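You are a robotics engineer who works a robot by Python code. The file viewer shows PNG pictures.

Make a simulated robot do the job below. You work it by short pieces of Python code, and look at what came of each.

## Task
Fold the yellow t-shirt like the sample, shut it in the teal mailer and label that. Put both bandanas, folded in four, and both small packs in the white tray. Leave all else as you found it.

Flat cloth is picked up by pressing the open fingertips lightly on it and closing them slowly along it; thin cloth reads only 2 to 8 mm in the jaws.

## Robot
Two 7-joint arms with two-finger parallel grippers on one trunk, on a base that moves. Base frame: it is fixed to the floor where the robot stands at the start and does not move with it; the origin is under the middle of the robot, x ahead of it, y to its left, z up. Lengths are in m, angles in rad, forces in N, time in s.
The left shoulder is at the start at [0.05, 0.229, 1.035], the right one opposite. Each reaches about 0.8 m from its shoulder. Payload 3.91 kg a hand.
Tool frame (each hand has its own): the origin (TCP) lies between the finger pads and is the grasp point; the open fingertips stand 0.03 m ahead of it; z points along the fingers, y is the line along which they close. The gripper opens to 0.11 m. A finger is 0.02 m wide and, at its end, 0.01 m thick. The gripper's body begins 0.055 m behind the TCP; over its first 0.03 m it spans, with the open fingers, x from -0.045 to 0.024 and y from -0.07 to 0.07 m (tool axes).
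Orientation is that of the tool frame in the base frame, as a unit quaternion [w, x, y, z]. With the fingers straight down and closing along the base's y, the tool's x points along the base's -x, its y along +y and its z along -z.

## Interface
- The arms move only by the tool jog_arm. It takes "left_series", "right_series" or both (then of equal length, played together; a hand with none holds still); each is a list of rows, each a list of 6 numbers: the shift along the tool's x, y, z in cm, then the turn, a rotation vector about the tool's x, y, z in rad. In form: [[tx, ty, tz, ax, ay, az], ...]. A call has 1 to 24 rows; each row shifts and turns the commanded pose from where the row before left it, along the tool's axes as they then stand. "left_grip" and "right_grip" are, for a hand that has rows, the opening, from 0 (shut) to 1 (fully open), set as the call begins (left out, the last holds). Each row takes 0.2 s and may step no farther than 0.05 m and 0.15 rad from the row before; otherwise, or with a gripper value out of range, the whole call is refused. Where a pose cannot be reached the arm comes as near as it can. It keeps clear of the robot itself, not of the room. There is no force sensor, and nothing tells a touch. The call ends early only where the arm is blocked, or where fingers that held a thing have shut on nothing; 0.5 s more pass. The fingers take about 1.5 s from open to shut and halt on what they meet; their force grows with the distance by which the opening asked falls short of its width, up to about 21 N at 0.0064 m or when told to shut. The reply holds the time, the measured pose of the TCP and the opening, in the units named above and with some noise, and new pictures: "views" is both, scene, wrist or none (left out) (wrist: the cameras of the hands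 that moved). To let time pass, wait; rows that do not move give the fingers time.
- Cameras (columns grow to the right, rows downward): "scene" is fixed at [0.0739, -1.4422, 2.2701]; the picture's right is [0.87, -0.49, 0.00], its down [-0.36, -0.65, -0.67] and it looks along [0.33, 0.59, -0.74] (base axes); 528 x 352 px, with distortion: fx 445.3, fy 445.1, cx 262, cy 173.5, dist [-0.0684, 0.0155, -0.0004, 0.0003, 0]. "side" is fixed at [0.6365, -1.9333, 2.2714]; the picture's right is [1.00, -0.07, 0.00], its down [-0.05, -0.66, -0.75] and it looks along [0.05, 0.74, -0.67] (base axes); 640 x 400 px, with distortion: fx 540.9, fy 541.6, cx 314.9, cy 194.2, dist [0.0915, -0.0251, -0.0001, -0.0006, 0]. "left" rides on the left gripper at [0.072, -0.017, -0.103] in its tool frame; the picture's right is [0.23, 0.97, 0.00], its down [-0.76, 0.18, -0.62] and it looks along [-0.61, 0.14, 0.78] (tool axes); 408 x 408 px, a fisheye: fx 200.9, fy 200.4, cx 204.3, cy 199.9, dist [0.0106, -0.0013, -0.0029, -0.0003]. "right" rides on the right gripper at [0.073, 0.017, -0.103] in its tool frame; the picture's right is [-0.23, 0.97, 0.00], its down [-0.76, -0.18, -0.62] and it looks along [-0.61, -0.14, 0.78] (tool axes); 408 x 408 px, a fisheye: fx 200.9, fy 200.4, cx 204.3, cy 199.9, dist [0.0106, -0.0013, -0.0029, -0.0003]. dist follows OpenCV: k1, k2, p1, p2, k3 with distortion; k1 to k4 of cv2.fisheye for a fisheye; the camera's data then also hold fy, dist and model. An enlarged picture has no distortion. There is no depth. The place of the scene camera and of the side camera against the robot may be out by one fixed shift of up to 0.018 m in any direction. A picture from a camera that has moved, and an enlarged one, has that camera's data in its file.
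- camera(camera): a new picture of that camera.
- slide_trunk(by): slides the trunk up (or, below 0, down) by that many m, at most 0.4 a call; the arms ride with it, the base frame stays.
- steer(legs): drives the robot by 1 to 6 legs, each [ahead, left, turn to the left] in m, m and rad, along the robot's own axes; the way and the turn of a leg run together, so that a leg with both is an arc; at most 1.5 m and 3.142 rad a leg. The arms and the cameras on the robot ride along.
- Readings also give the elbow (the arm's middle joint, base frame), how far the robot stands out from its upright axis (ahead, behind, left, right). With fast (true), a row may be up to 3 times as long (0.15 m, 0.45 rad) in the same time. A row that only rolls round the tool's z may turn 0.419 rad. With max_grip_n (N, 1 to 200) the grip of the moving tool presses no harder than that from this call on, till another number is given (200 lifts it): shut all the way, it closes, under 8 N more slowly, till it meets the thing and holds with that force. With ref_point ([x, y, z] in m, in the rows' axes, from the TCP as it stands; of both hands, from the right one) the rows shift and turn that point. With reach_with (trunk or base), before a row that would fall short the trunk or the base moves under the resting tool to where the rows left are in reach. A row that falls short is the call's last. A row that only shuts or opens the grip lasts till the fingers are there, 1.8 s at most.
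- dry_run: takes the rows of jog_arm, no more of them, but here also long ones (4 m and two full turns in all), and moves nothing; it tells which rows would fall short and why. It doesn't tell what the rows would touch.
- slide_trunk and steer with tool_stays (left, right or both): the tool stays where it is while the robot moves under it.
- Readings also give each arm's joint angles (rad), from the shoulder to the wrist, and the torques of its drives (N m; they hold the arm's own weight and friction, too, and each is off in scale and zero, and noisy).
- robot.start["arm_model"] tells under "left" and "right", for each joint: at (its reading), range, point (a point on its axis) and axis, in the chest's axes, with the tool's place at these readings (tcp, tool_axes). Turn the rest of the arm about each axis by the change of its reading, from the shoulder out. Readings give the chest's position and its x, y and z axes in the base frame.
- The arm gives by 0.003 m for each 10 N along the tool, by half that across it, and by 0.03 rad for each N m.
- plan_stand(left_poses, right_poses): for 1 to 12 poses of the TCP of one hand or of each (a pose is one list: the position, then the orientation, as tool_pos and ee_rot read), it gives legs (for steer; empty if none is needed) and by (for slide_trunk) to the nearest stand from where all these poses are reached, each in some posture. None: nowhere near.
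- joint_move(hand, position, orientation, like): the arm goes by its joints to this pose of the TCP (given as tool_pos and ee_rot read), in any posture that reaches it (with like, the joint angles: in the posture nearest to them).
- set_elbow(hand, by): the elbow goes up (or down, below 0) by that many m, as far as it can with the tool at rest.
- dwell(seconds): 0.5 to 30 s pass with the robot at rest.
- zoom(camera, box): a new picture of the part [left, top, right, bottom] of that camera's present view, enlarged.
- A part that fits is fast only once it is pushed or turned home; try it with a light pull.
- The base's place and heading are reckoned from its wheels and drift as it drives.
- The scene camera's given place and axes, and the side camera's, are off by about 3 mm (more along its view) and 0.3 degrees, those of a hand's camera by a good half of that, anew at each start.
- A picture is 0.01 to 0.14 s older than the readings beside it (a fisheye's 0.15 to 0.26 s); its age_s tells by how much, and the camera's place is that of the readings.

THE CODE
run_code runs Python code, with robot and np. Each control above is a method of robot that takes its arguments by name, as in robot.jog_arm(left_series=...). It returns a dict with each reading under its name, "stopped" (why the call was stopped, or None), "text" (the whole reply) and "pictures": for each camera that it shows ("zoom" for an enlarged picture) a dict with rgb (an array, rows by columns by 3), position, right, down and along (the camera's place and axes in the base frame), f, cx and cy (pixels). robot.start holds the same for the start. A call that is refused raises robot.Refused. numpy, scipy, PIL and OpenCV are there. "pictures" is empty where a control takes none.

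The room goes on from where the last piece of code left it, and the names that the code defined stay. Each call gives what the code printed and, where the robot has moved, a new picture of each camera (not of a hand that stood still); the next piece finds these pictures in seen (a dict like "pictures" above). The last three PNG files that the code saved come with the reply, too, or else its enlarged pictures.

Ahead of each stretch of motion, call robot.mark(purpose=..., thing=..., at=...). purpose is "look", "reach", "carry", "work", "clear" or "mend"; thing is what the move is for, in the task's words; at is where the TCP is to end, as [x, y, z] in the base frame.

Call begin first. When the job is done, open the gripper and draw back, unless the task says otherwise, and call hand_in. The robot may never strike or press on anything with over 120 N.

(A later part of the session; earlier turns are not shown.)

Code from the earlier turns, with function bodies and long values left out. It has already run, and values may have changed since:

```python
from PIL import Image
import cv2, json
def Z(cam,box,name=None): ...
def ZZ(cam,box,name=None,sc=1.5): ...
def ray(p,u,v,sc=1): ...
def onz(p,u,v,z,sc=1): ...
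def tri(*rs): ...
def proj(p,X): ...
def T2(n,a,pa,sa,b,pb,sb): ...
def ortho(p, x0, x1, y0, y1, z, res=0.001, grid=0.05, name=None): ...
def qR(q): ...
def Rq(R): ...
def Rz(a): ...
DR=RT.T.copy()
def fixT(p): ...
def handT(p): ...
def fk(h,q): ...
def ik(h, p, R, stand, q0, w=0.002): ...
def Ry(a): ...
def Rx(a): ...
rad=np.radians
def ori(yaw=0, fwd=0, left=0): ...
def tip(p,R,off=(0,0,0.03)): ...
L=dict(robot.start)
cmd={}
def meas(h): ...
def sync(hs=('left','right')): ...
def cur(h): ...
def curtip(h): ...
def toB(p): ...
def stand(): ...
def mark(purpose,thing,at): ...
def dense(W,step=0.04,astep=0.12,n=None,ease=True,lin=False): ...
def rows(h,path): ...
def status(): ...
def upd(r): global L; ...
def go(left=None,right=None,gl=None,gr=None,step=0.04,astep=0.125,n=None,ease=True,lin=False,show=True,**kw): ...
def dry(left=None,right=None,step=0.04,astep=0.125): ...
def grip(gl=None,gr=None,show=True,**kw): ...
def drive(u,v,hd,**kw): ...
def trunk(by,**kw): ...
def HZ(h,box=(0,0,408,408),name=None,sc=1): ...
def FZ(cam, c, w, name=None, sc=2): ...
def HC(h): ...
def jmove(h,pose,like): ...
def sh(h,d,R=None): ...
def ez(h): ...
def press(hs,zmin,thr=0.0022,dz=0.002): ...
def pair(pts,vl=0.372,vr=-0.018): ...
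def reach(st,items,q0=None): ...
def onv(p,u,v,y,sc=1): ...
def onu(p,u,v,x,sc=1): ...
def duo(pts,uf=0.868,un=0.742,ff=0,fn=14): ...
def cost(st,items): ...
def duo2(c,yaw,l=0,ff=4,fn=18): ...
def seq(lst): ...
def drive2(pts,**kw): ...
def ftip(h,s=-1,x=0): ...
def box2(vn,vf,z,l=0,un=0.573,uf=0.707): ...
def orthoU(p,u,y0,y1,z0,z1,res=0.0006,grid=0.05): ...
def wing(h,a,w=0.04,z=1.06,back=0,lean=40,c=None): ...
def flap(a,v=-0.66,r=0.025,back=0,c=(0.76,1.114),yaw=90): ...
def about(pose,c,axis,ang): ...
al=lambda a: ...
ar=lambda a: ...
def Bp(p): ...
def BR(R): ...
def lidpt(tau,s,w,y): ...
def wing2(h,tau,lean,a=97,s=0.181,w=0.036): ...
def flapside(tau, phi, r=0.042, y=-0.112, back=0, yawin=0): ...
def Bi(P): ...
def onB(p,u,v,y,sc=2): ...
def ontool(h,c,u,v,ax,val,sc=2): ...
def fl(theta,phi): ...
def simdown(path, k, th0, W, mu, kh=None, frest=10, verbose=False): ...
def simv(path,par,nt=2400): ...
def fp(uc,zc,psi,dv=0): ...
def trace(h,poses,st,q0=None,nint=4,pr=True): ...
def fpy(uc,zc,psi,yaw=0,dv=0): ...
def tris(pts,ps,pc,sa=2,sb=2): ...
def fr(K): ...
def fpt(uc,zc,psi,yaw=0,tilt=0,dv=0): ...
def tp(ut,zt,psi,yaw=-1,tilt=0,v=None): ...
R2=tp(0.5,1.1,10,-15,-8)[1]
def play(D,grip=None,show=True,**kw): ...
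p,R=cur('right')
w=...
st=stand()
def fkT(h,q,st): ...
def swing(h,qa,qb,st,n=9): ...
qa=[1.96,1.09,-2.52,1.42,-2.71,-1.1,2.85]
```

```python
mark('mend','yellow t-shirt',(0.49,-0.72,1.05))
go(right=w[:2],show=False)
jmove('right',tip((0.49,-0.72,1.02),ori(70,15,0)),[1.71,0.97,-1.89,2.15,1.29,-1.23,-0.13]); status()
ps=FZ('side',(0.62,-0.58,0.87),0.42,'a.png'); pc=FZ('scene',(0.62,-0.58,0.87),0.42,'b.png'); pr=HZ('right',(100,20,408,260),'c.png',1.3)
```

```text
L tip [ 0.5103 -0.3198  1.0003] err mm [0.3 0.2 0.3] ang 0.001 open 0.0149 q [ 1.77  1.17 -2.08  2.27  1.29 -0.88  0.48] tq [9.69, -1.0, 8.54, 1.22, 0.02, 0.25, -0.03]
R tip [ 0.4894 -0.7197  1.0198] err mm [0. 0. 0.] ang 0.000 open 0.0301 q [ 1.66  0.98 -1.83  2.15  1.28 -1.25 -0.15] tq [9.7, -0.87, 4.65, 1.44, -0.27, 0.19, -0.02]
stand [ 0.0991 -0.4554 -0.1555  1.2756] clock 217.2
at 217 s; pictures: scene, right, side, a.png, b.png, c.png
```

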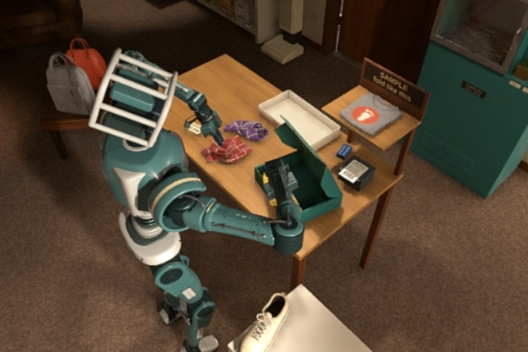

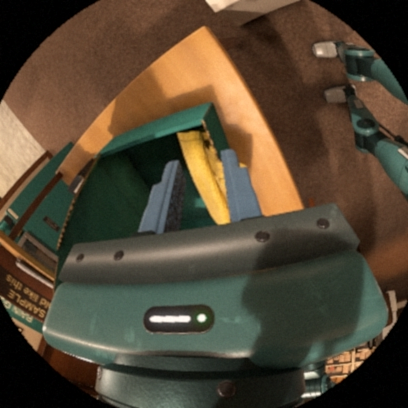

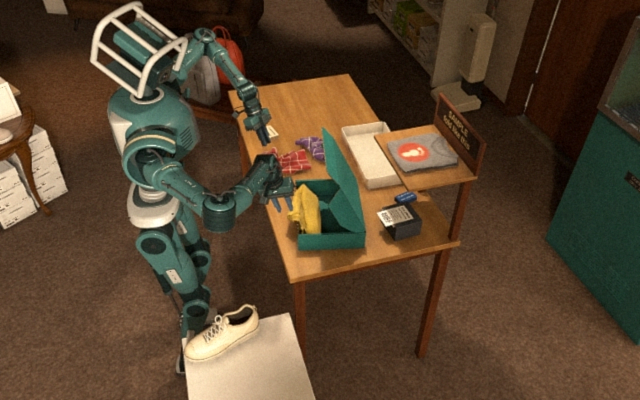

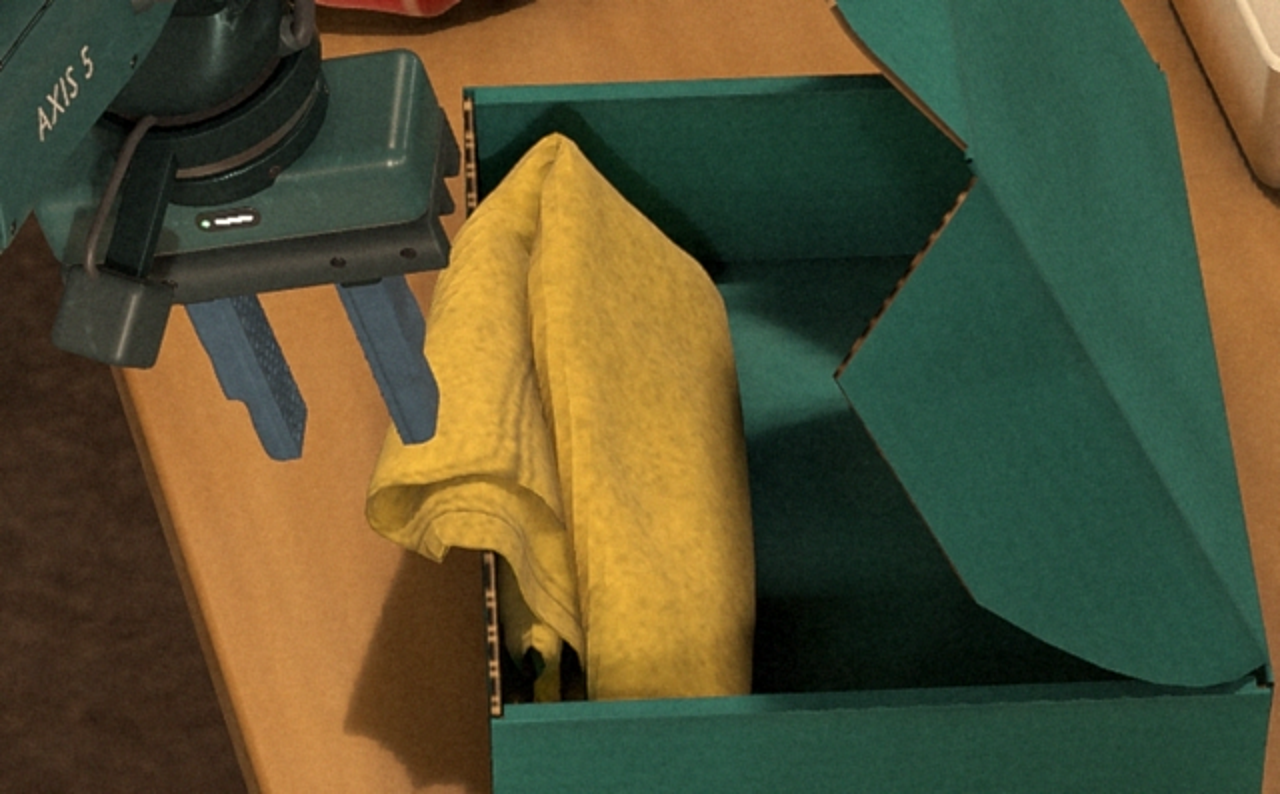

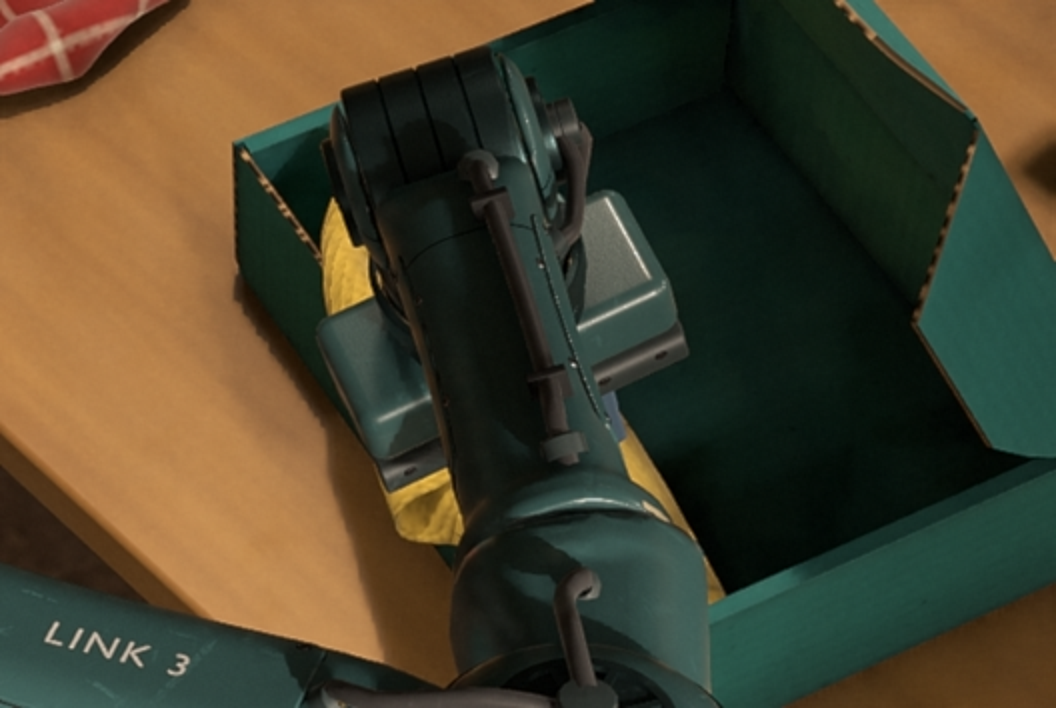

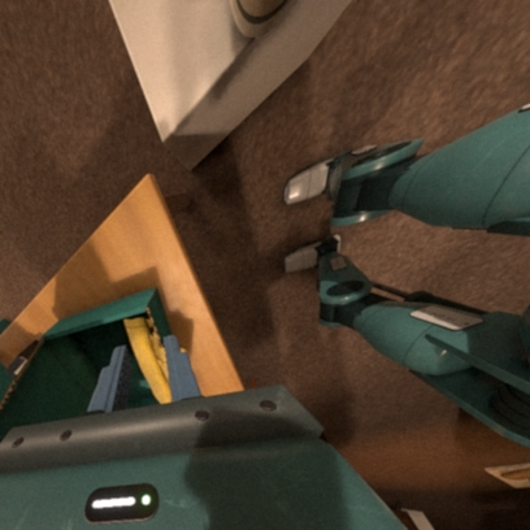

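```python
ps2=FZ('side',(0.58,-0.64,0.87),0.2,'a.png'); pr2=HZ('right',(160,105,270,230),'b.png',2.2); pl2=HZ('left',(90,145,200,215),'c.png',2.2)
```

```text
at 217 s; pictures: a.png, b.png, c.png
```

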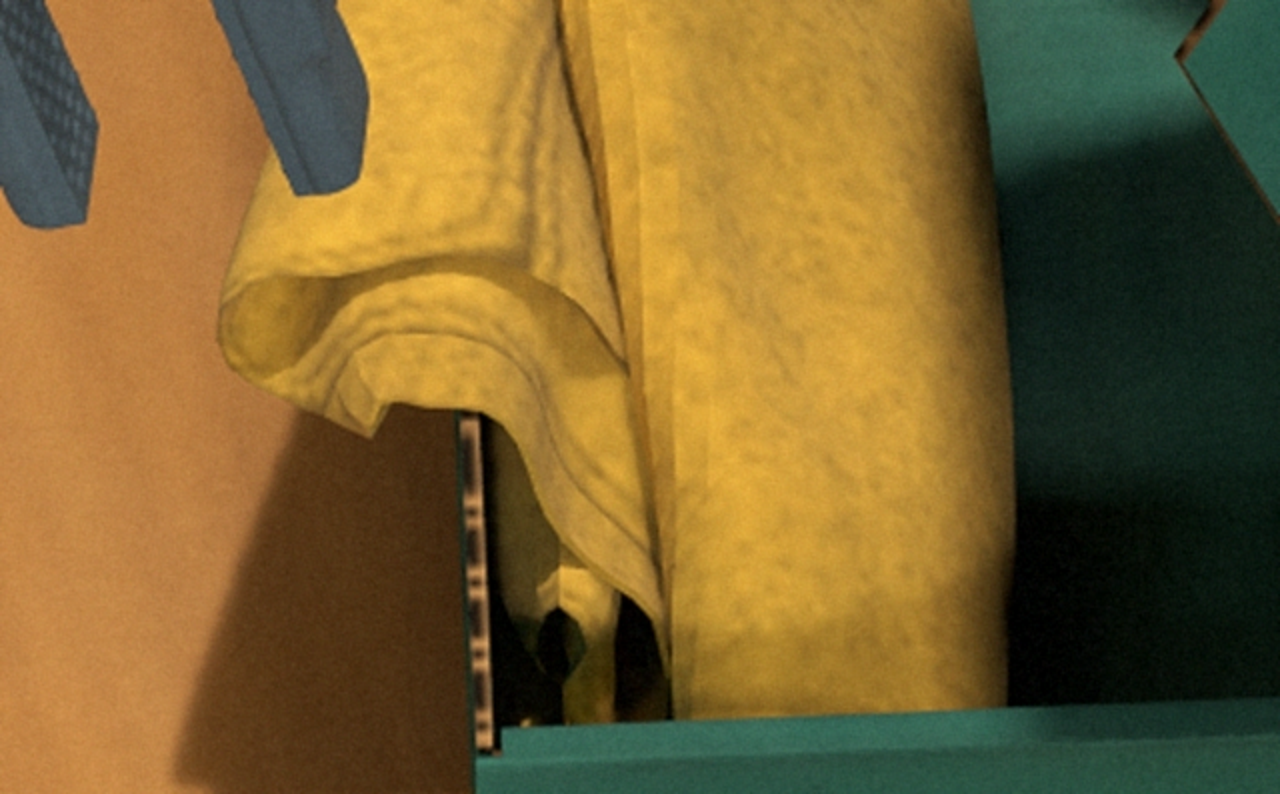

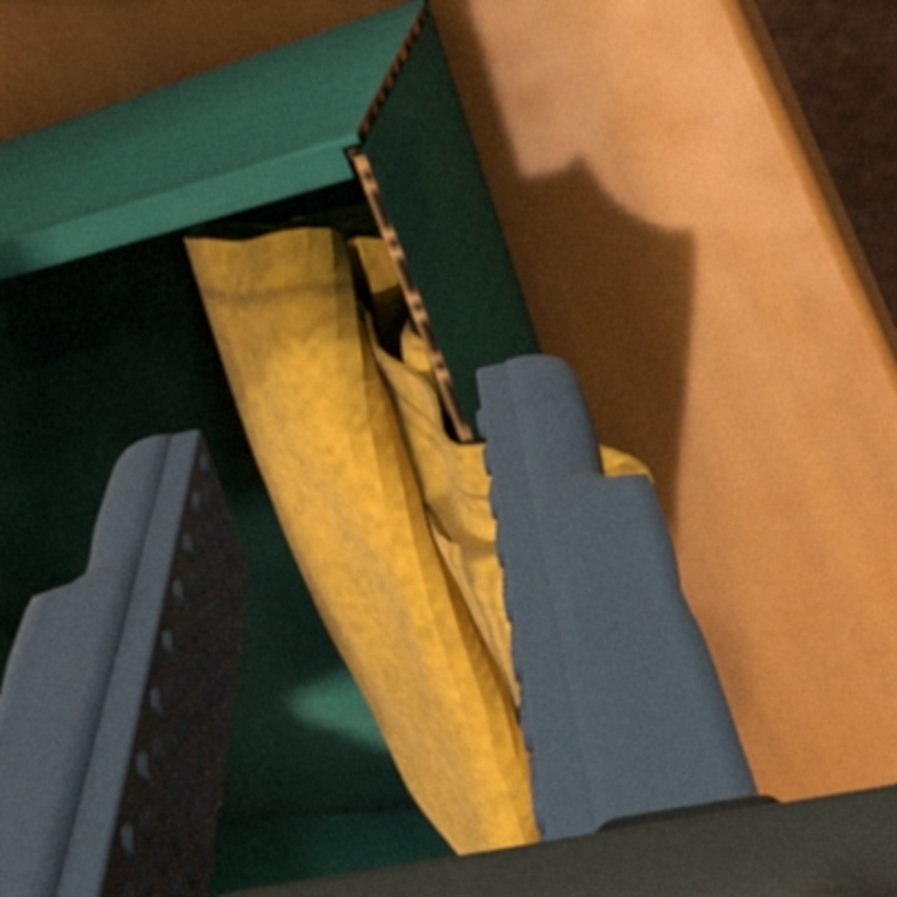

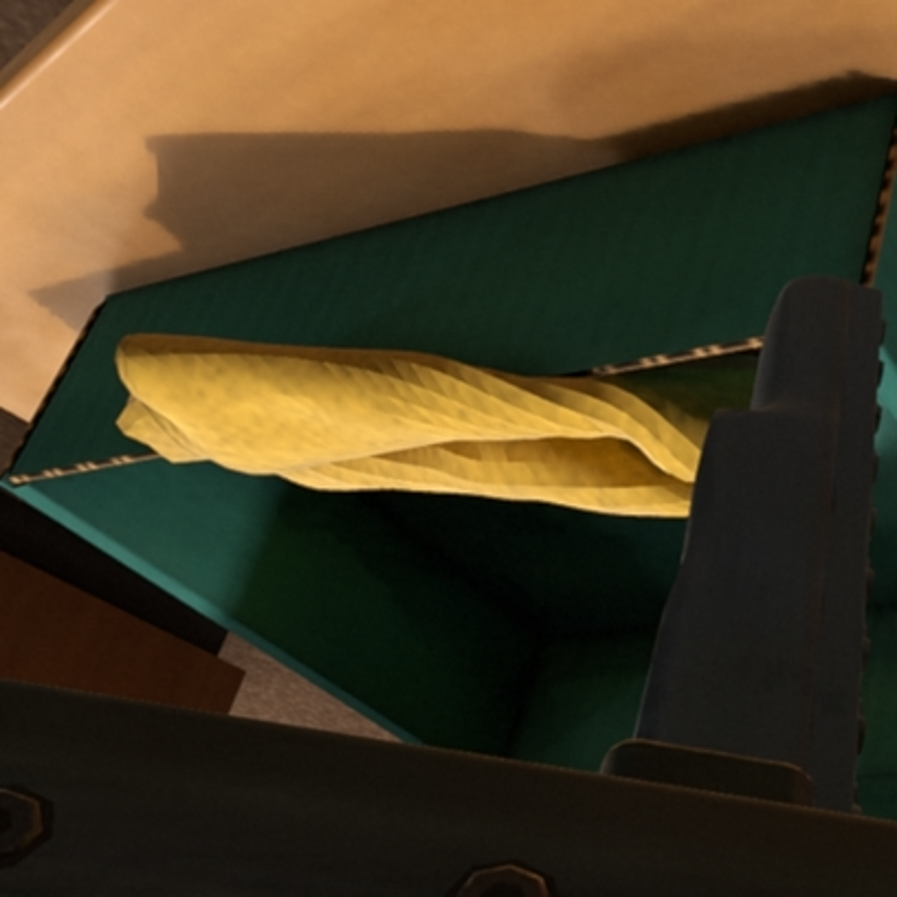

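```python
print('shoulder',tri(ray(ps2,222,320,2),ray(pl2,120,345,2.2)))
print('collar tip',tri(ray(ps2,373,437,2),ray(pl2,120,425,2.2)))
print('ftR',tri(ray(ps,491,714,2),ray(pr2,347,150,2.2),ray(pl2,5,480,2.2)),tri(ray(ps,491,714,2),ray(pr2,347,150,2.2)))
print('wall/cloth',tri(ray(ps2,472,412,2),ray(pr2,467,440,2.2),ray(pl2,155,457,2.2)))
K=tris({'fold':((556,133),(360,160)),'creaseR':((968,158),(975,121)),'wingR':((836,377),(914,322)),'ftL':((463,90),(233,143)),'bendL':((712,275),(490,240))},ps,pc)
def curve(pa,A,sa,pb,B,sb):
    B=np.array(B,float); t=np.linspace(0,len(B)-1,200); Bi=np.stack([np.interp(t,np.arange(len(B)),B[:,k]) for k in range(2)],1)
    for a in A:
        ra=ray(pa,*a,sa); res=[tri(ra,ray(pb,*b,sb)) for b in Bi]; i=int(np.argmin([r[1] for r in res])); print(a,Bi[i].round(),res[i][0].round(4),res[i][1])
print('hem edge')
curve(pr2,[(340,232),(362,320),(395,420),(430,520),(490,670),(530,760)],2.2,ps2,[(560,0),(600,200),(640,450),(665,650),(675,800)],2)
print('hem silhouette')
curve(pr2,[(186,238),(250,450),(340,650),(450,840)],2.2,ps2,[(975,0),(1000,200),(1015,450),(1008,700),(1005,1000)],2)
for n,px in (('hingeR',(1270,672)),('hingeL',(1163,65))): print(n,onz(ps,*px,0.879,2))
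```

```text
shoulder (array([ 0.5141, -0.6175,  0.8812]), np.float64(0.0045))
collar tip (array([ 0.5309, -0.6519,  0.8839]), np.float64(0.0033))
ftR (array([ 0.5287, -0.7201,  0.8858]), np.float64(0.005)) (array([ 0.5329, -0.717 ,  0.8813]), np.float64(0.0))
wall/cloth (array([ 0.5444, -0.6508,  0.887 ]), np.float64(0.0055))
fold [ 0.619  -0.4803  0.9032] 0.0004
creaseR [ 0.6744 -0.7394  1.0938] 0.0002
wingR [ 0.629  -0.7606  1.0387] 0.0007
ftL [ 0.6012 -0.4219  0.8789] 0.0004
bendL [ 0.6637 -0.5119  0.8519] 0.0019
hem edge
(340, 232) [675. 800.] [ 0.5721 -0.6862  0.8272] 0.0003
(362, 320) [666. 667.] [ 0.5767 -0.6656  0.8355] 0.0
(395, 420) [647. 508.] [ 0.5809 -0.6393  0.8445] 0.0
(430, 520) [623. 342.] [ 0.5847 -0.6115  0.8542] 0.0
(490, 670) [575.  76.] [ 0.5899 -0.5643  0.8684] 0.0001
(530, 760) [560.   0.] [ 0.596  -0.531   0.8643] 0.0074
hem silhouette
(186, 238) [1006.  879.] [ 0.6223 -0.7004  0.8091] 0.0
(250, 450) [1013.  533.] [ 0.6417 -0.6391  0.8218] 0.0001
(340, 650) [995. 161.] [ 0.663  -0.5575  0.8245] 0.0001
(450, 840) [975.   0.] [ 0.6799 -0.4711  0.811 ] 0.0236
hingeR [ 0.772  -0.7654  0.879 ]
hingeL [ 0.8384 -0.4775  0.879 ]
at 217 s; pictures: none, as the robot has not moved
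```

```python
def setbox(ftR,ftL):
    global BO,BA
    ftR=np.array(ftR[:2]); ftL=np.array(ftL[:2]); d=(ftL-ftR)/np.linalg.norm(ftL-ftR); BA=np.degrees(np.arctan2(-d[0],d[1])); ex=np.array([d[1],-d[0]])
    BO=np.r_[(ftR+ftL)/2+0.241*ex,0]; print('box',BO,BA)
def b2t(x,y,z): return BO+Rz(rad(BA))@np.array([x,y,z])
def t2b(p): return Rz(rad(BA)).T@(np.array(p)-BO)
def bt(x,y,z,yaw=0,fwd=0,left=0): return tip(b2t(x,y,z),Rz(rad(BA))@ori(yaw,fwd,left))
setbox((0.533,-0.717),(0.6012,-0.4219))
for n,p in (('peak',K['fold']),('hem end',(0.5721,-0.6862,0.8272)),('hem2',(0.5767,-0.6656,0.8355)),('shoulder',(0.5141,-0.6175,0.8812)),('crease',K['creaseR']),('wing',K['wingR']),('hingeR',(0.772,-0.7654,0.879))): print(n,t2b(p).round(4))
ST=np.array([0.16,-0.46,rad(-13),1.19])
Rseq=[bt(-0.2,-0.10,0.92,90,0),bt(-0.198,-0.10,0.818,90,-2),bt(-0.16,-0.098,0.885,90,14),bt(-0.045,-0.094,0.814,90,32)]
Lseq=[bt(-0.21,0.088,0.94,-107,8),bt(-0.21,0.088,0.882,-107,8),bt(-0.118,0.08,0.88,-95,22),bt(-0.045,0.094,0.818,-90,32)]
trace('right',Rseq,ST,q0=L['right_joint angles']); trace('left',Lseq,ST,q0=L['left_joint angles'])
```

```text
box [ 0.8019 -0.6237  0.    ] -13.01304944573058
peak [-0.2105  0.0985  0.9032]
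hem end [-0.2098 -0.1126  0.8272]
hem2 [-0.21   -0.0915  0.8355]
shoulder [-0.2818 -0.0588  0.8812]
crease [-0.0982 -0.1414  1.0938]
wing [-0.1376 -0.1723  1.0387]
hingeR [ 0.0028 -0.1448  0.879 ]
    [ 0.585 -0.676  0.92 ] [ 1.6   0.56 -1.76  1.71  1.57 -1.39 -0.42] 0.0000 elb [ 0.39 -0.9   1.19]
    [ 0.586 -0.677  0.818] [ 1.42  0.49 -1.84  1.56  1.47 -1.24 -0.47] 0.0000 elb [ 0.4  -0.88  1.14]
    [ 0.624 -0.683  0.885] [ 1.55  0.55 -1.83  1.73  1.26 -1.23 -0.3 ] 0.0000 elb [ 0.39 -0.9   1.18]
    [ 0.737 -0.705  0.814] [ 1.38  0.39 -1.9   1.34  0.88 -0.91 -0.25] 0.0000 elb [ 0.42 -0.86  1.13]
    [ 0.617 -0.491  0.94 ] [ 1.8   0.44 -1.95  1.83  1.57 -1.22 -0.5 ] 0.0000 elb [ 0.56 -0.2   1.25]
    [ 0.617 -0.491  0.882] [ 1.7   0.41 -2.01  1.79  1.45 -1.14 -0.46] 0.0000 elb [ 0.57 -0.21  1.22]
    [ 0.705 -0.519  0.88 ] [ 1.66  0.34 -2.03  1.59  1.23 -1.04 -0.25] 0.0000 elb [ 0.57 -0.23  1.21]
    [ 0.779 -0.522  0.818] [ 1.49  0.26 -2.08  1.3   0.98 -0.85 -0.14] 0.0000 elb [ 0.57 -0.25  1.16]
at 217 s; pictures: none, as the robot has not moved
```

```python
mark('mend','yellow t-shirt',b2t(-0.2,-0.10,0.85))
drive(*ST[:3]); trunk(-0.07)
go(left=[bt(-0.225,0.15,0.945,-80,8,-6),bt(-0.212,0.088,0.935,-107,8)],right=[bt(-0.225,-0.13,0.93,88,6),bt(-0.2,-0.10,0.90,90,-2)],gl=0.05,gr=0.03)
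ps=FZ('side',(0.62,-0.58,0.87),0.42,'a.png'); pr=HZ('right',(120,70,290,240),'b.png',2.2); pl=HZ('left',(120,70,290,240),'c.png',2.2)
```

```text
L tip [ 0.5805 -0.354   1.0002] err mm [0. 0. 0.] ang 0.000 open 0.0149 q [ 1.77  1.17 -2.08  2.27  1.29 -0.88  0.48] tq [8.88, -1.15, 8.02, 1.2, -0.04, 0.34, 0.01]
R tip [ 0.5318 -0.7518  1.0192] err mm [0. 0. 0.] ang 0.000 open 0.0301 q [ 1.66  0.98 -1.83  2.15  1.28 -1.25 -0.15] tq [10.12, -1.61, 4.57, 1.09, -0.15, 0.1, 0.0]
stand [ 0.1556 -0.4612 -0.2245  1.2757] clock 218.5
L tip [ 0.6152 -0.4906  0.9347] err mm [ 0.  -0.3 -0.3] ang 0.001 open 0.0499 q [ 1.78  0.42 -1.99  1.81  1.54 -1.17 -0.48] tq [15.1, 1.55, 8.4, -0.45, -0.14, 0.05, 0.06]
R tip [ 0.585  -0.676   0.8986] err mm [ 0.4 -0.  -1.4] ang 0.004 open 0.0301 q [ 1.54  0.54 -1.8   1.64  1.56 -1.34 -0.46] tq [13.24, -1.34, 5.06, 0.95, 0.15, -0.13, 0.0]
stand [ 0.1559 -0.4613 -0.2245  1.2058] clock 222.7
at 223 s; pictures: scene, right, left, side, a.png, b.png, c.png
```

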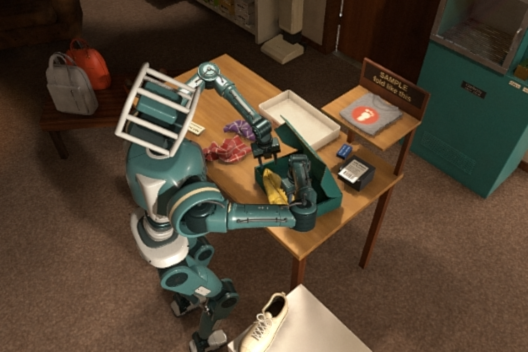

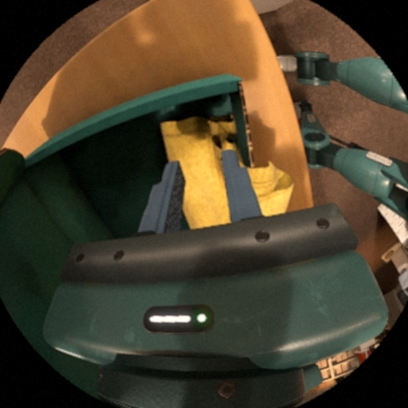

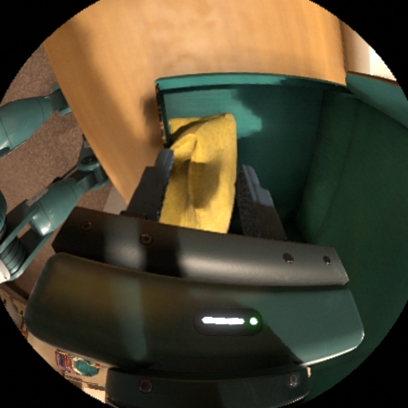

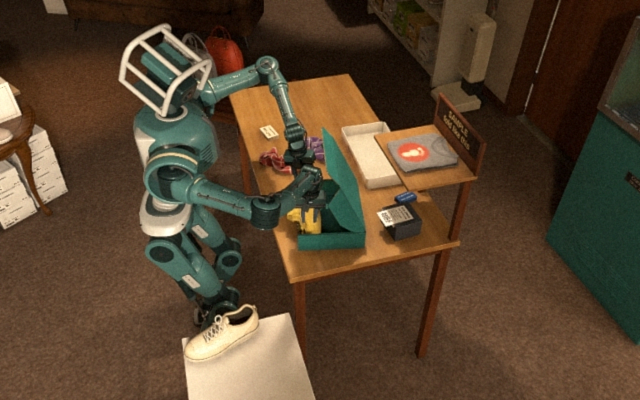

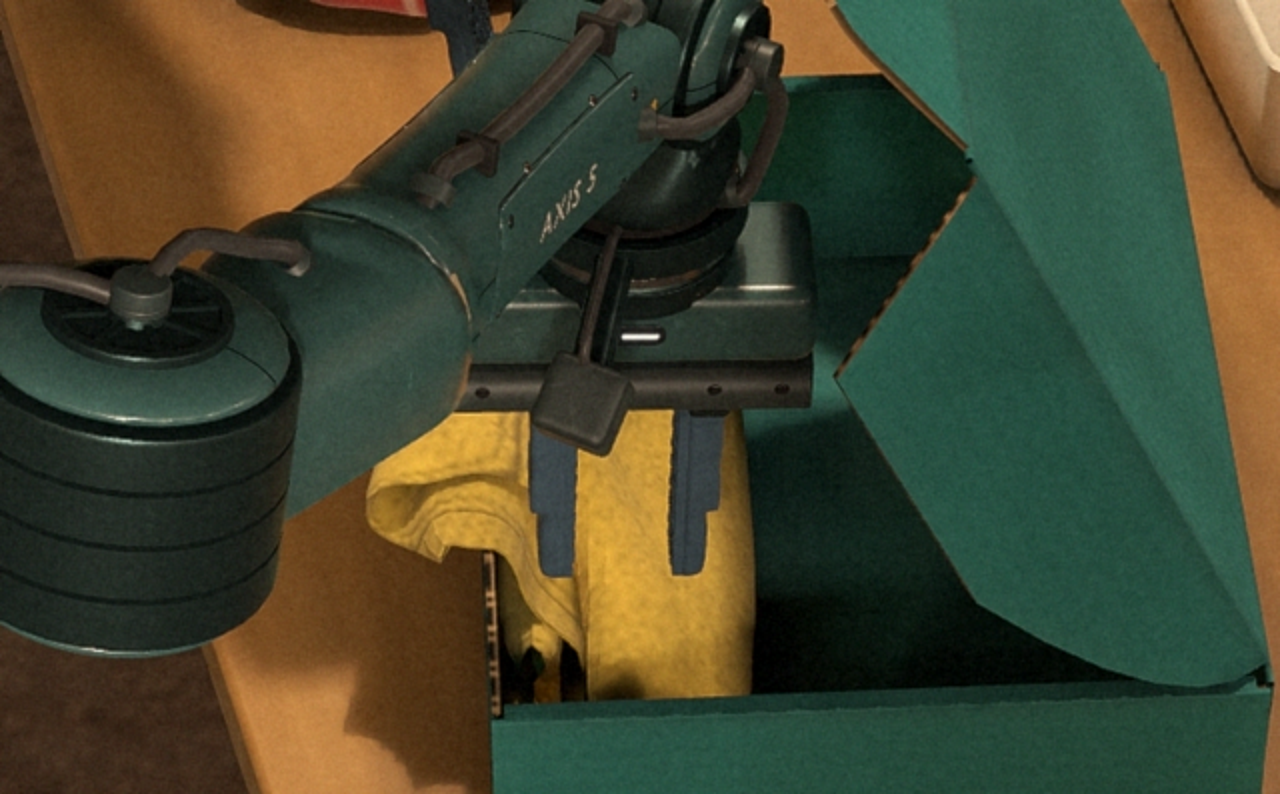

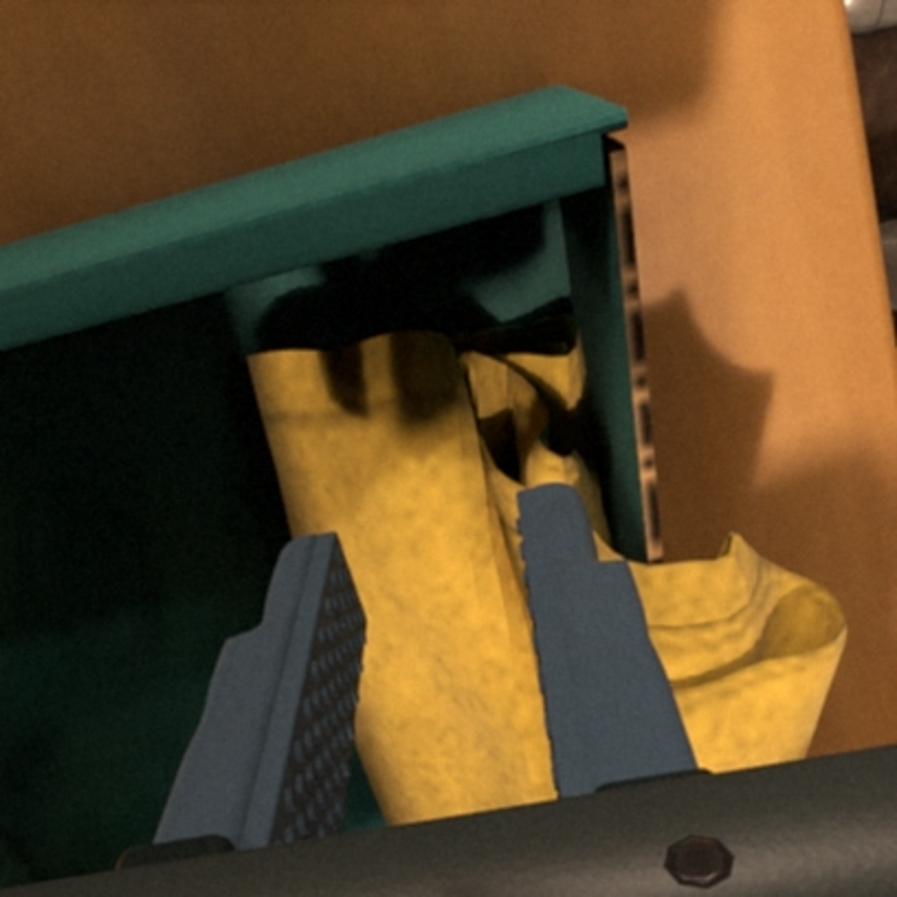

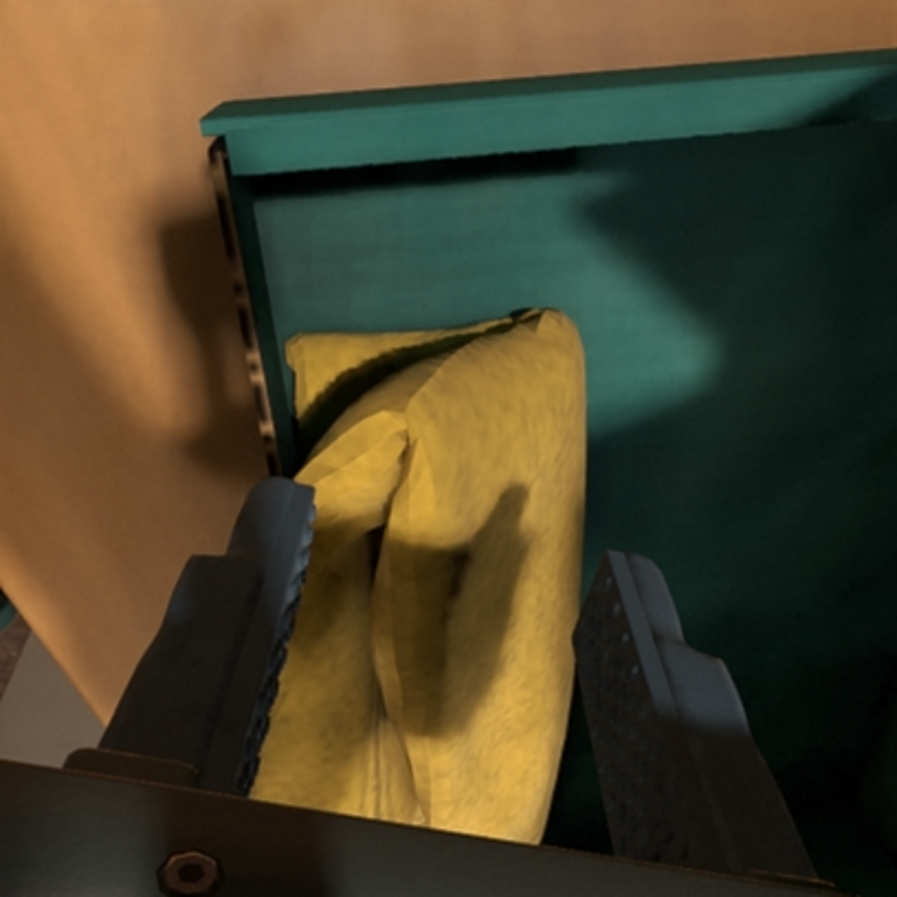

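```python
print('R corner outer',t2b(onz(pr,560,86,0.879,2.2)).round(4),'inner',t2b(onz(pr,603,133,0.879,2.2)).round(4),'wall',t2b(onz(pr,655,555,0.879,2.2)).round(4))
print('L corner outer',t2b(onz(pl,222,100,0.879,2.2)).round(4),'inner',t2b(onz(pl,226,135,0.879,2.2)).round(4),'wall',t2b(onz(pl,272,470,0.879,2.2)).round(4))
print('peak',t2b(onz(pl,398,412,0.903,2.2)).round(4),'hem corner',t2b(onz(pr,452,338,0.827,2.2)).round(4), t2b(tri(ray(pr,452,338,2.2),ray(pr2,340,232,2.2))[0]))
def fingers(pose,op):
    p,R=pose; o=[]
    for s in (-1,1):
        o.append([p+R@np.array([x,s*y,0.03]) for x,y in ((-.01,op/2),(.01,op/2),(.01,op/2+.01),(-.01,op/2+.01))])
    return o
def over(p,polys,name,sc=2.2,col=(255,0,255)):
    im=np.array(Image.fromarray(p['rgb']).resize((int(p['rgb'].shape[1]*sc),int(p['rgb'].shape[0]*sc)),Image.BICUBIC))
    for P in polys:
        uv=(proj(p,np.array(P))+0.5)*sc-0.5; cv2.polylines(im,[uv.round().astype(np.int32)],len(P)>2,col,1)
    Image.fromarray(im).save(name)
over(pr,fingers(bt(-0.199,-0.10,0.82,90,-2),0.03)+fingers(cur('right'),0.03),'a.png')
over(pl,fingers(bt(-0.212,0.088,0.882,-107,8),0.05)+fingers(cur('left'),0.05),'b.png')
```

```text
R corner outer [-0.2325 -0.1616  0.879 ] inner [-0.238  -0.1543  0.879 ] wall [-0.2401 -0.0798  0.879 ]
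L corner outer [-0.2393  0.1542  0.879 ] inner [-0.2398  0.1491  0.879 ] wall [-0.2439  0.0857  0.879 ]
peak [-0.2154  0.1039  0.903 ] hem corner [-0.2081 -0.1169  0.827 ] [-0.2088 -0.1143  0.8253]
at 223 s; pictures: a.png, b.png
```

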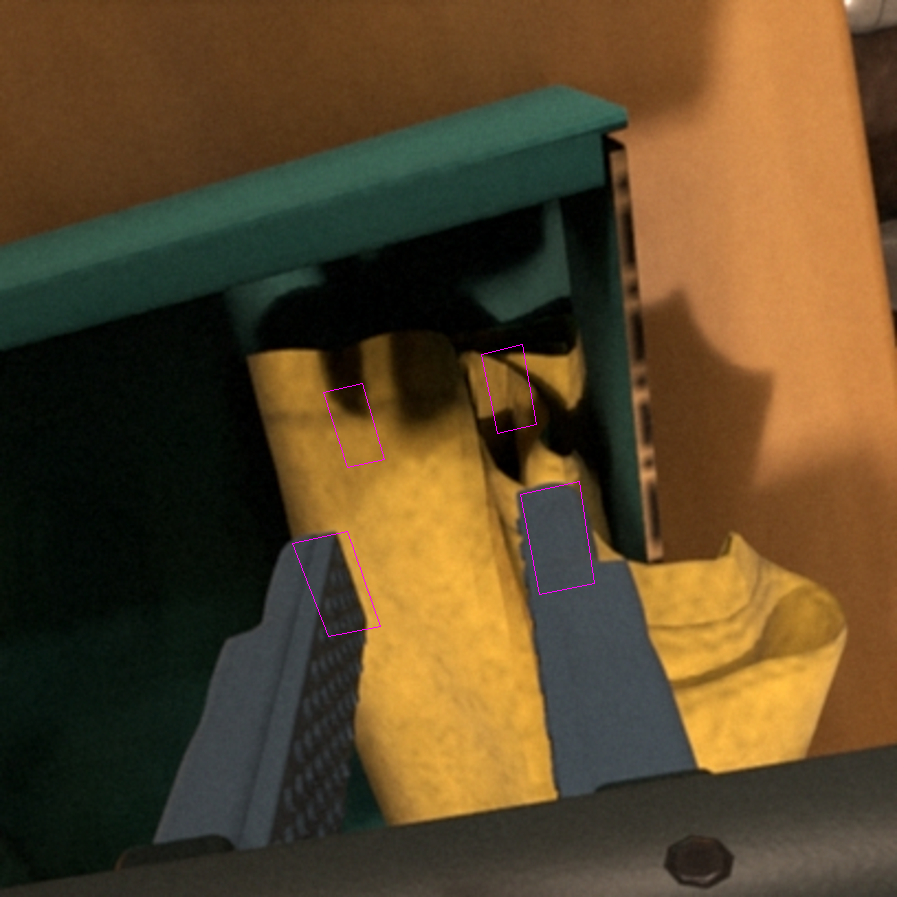

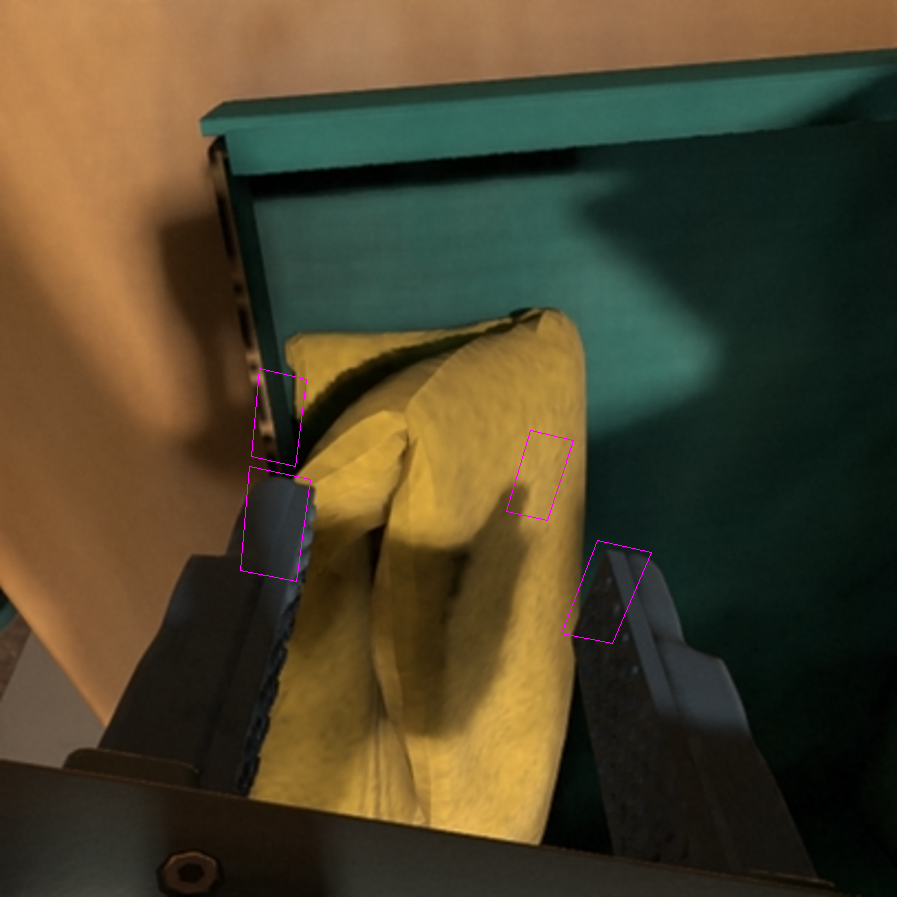

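```python
mark('reach','yellow t-shirt',b2t(-0.2,-0.10,0.85))
go(left=[bt(-0.212,0.091,0.881,-107,8)],right=[bt(-0.1965,-0.102,0.821,90,-2)],step=0.025,show=False)
go(left=[bt(-0.212,0.091,0.881,-107,8)],right=[bt(-0.2065,-0.102,0.821,90,-2)],gl=0,gr=0,max_grip_n=7.5,n=3,show=False)
grip(0,0,max_grip_n=7.5)
mark('mend','yellow t-shirt',b2t(-0.06,-0.095,0.84))
go(left=[bt(-0.198,0.089,0.892,-104,10)],right=[bt(-0.19,-0.10,0.86,90,4)],step=0.025)
ps=FZ('side',(0.62,-0.58,0.87),0.42,'a.png'); pr=HZ('right',(120,70,290,240),'b.png',2.2); pl=HZ('left',(120,70,290,240),'c.png',2.2)
```

```text
L tip [ 0.6163 -0.4877  0.8806] err mm [ 0.5 -0.4 -0.4] ang 0.002 open 0.0071 q [ 1.69  0.39 -2.06  1.77  1.44 -1.09 -0.46] tq [14.69, 0.07, 8.05, 0.1, -0.08, -0.16, 0.05]
R tip [ 0.5782 -0.6768  0.8204] err mm [ 0.4 -0.3 -0.6] ang 0.004 open 0.0062 q [ 1.41  0.5  -1.88  1.57  1.45 -1.2  -0.46] tq [12.29, -1.29, 3.96, 1.85, 0.23, -0.06, 0.02]
stand [ 0.1559 -0.4613 -0.2245  1.2051] clock 227.3
L tip [ 0.6289 -0.4925  0.8913] err mm [-0.1  0.1 -0.6] ang 0.006 open 0.0065 q [ 1.72  0.39 -2.06  1.75  1.45 -1.08 -0.41] tq [15.37, 0.21, 8.74, -0.82, -0.08, -0.09, -0.05]
R tip [ 0.5943 -0.6788  0.8591] err mm [ 0.1 -0.5 -0.9] ang 0.004 open 0.0056 q [ 1.49  0.53 -1.86  1.66  1.4  -1.22 -0.4 ] tq [13.01, -1.29, 5.08, 1.23, 0.04, -0.07, 0.0]
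stand [ 0.1559 -0.4613 -0.2245  1.2034] clock 228.3
at 229 s; pictures: scene, right, left, side, a.png, b.png, c.png
```

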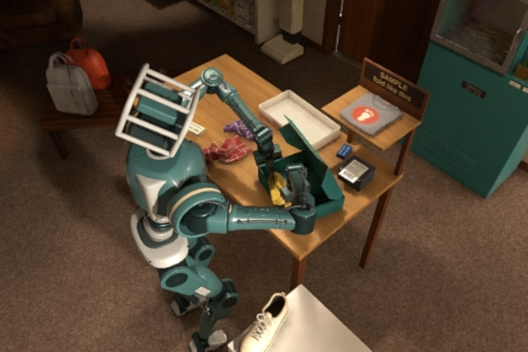

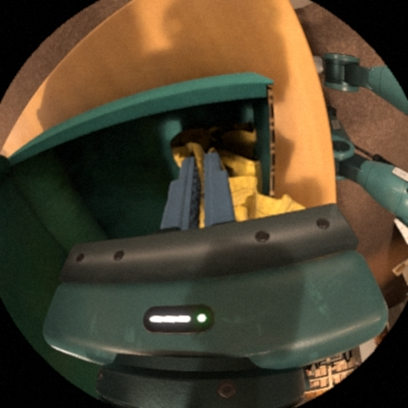

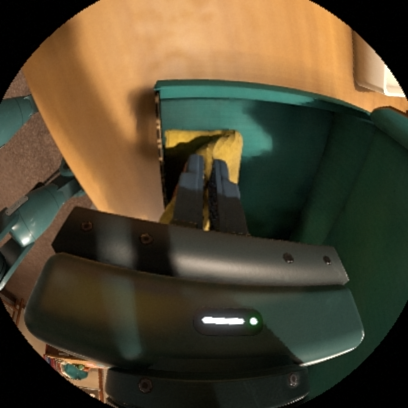

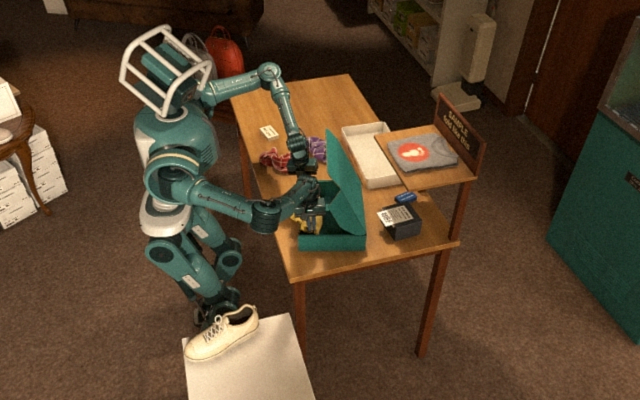

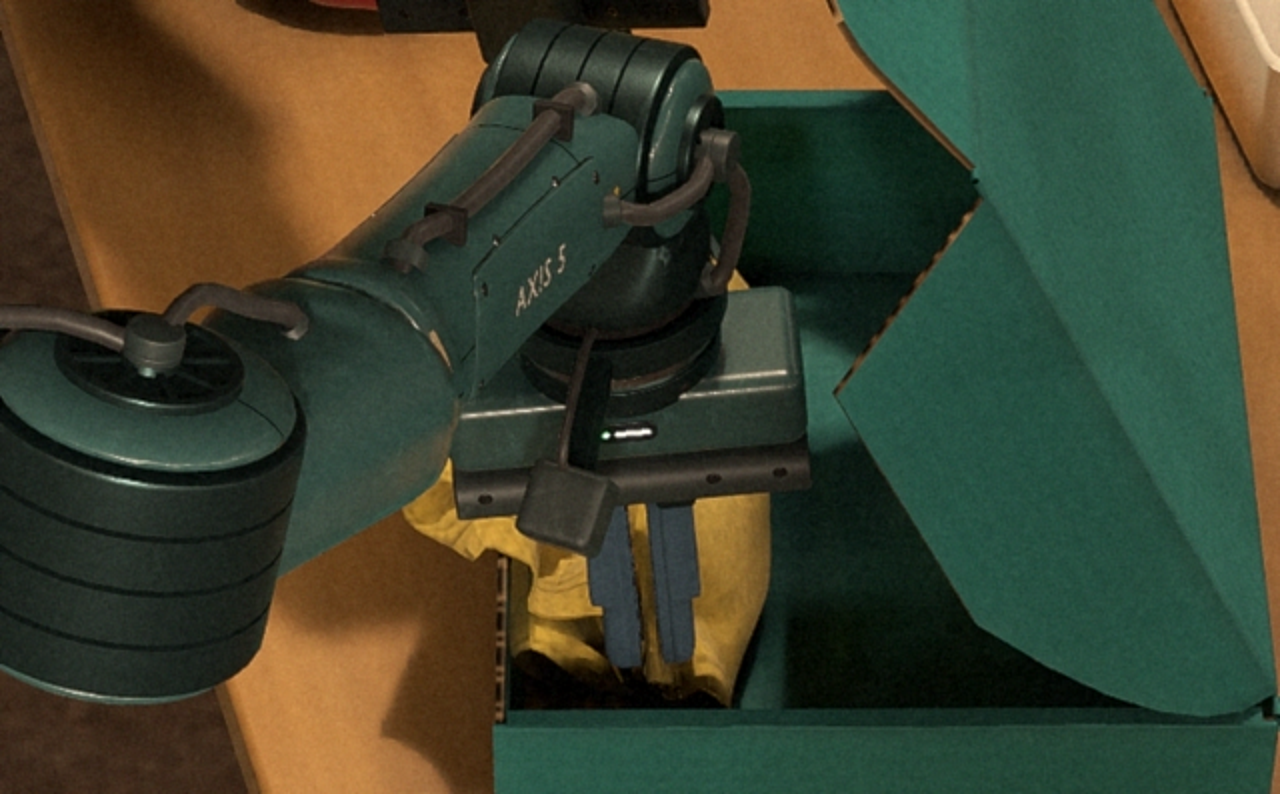

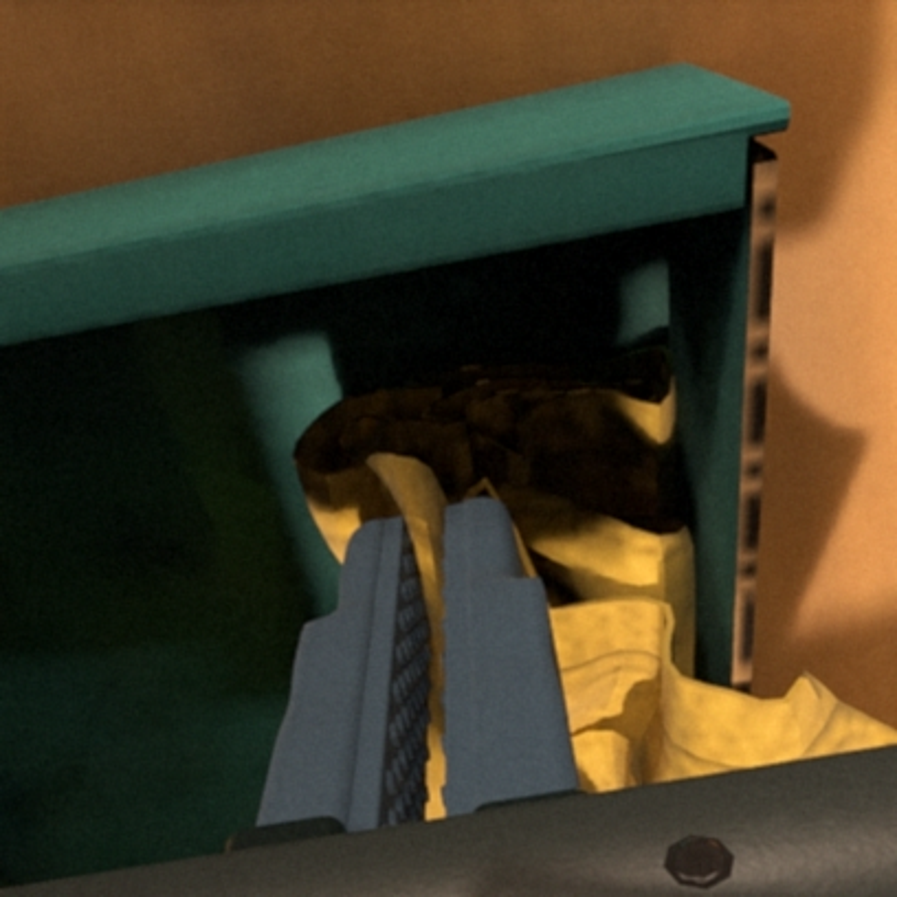

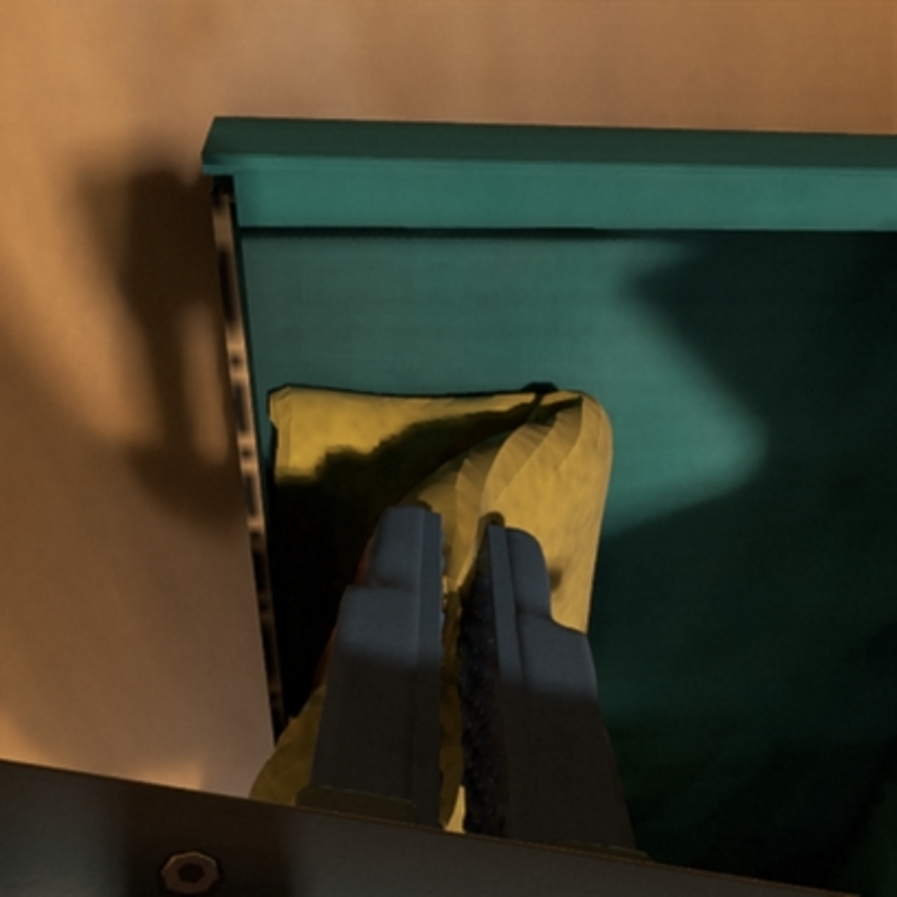

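```python
def bright(p,name,sc=2,g=0.5):
    a=(255*(p['rgb']/255.)**g).astype(np.uint8); im=Image.fromarray(a); im.resize((int(im.width*sc),int(im.height*sc)),Image.BICUBIC).save(name)
pz=HZ('right',(165,120,285,240)); bright(pz,'a.png',2.2,0.5)
pz2=FZ('side',(0.59,-0.67,0.85),0.16); bright(pz2,'b.png',2,0.55)
pc=FZ('scene',(0.62,-0.58,0.87),0.42,'c.png')
print(onz(ps,493,724,0.879,2),onz(ps,1275,700,0.879,2),onz(ps,1210,92,0.879,2))
print('R',onz(pr,750,136,0.879,2.2),onz(pr,742,685,0.879,2.2),'L',onz(pl,232,176,0.879,2.2),onz(pl,276,735,0.879,2.2))
```

```text
[ 0.5329 -0.7193  0.879 ] [ 0.7692 -0.7772  0.879 ] [ 0.8492 -0.4958  0.879 ]
R [ 0.5348 -0.7219  0.879 ] [ 0.5535 -0.6479  0.879 ] L [ 0.6155 -0.4298  0.879 ] [ 0.5839 -0.5288  0.879 ]
at 229 s; pictures: a.png, b.png, c.png
```

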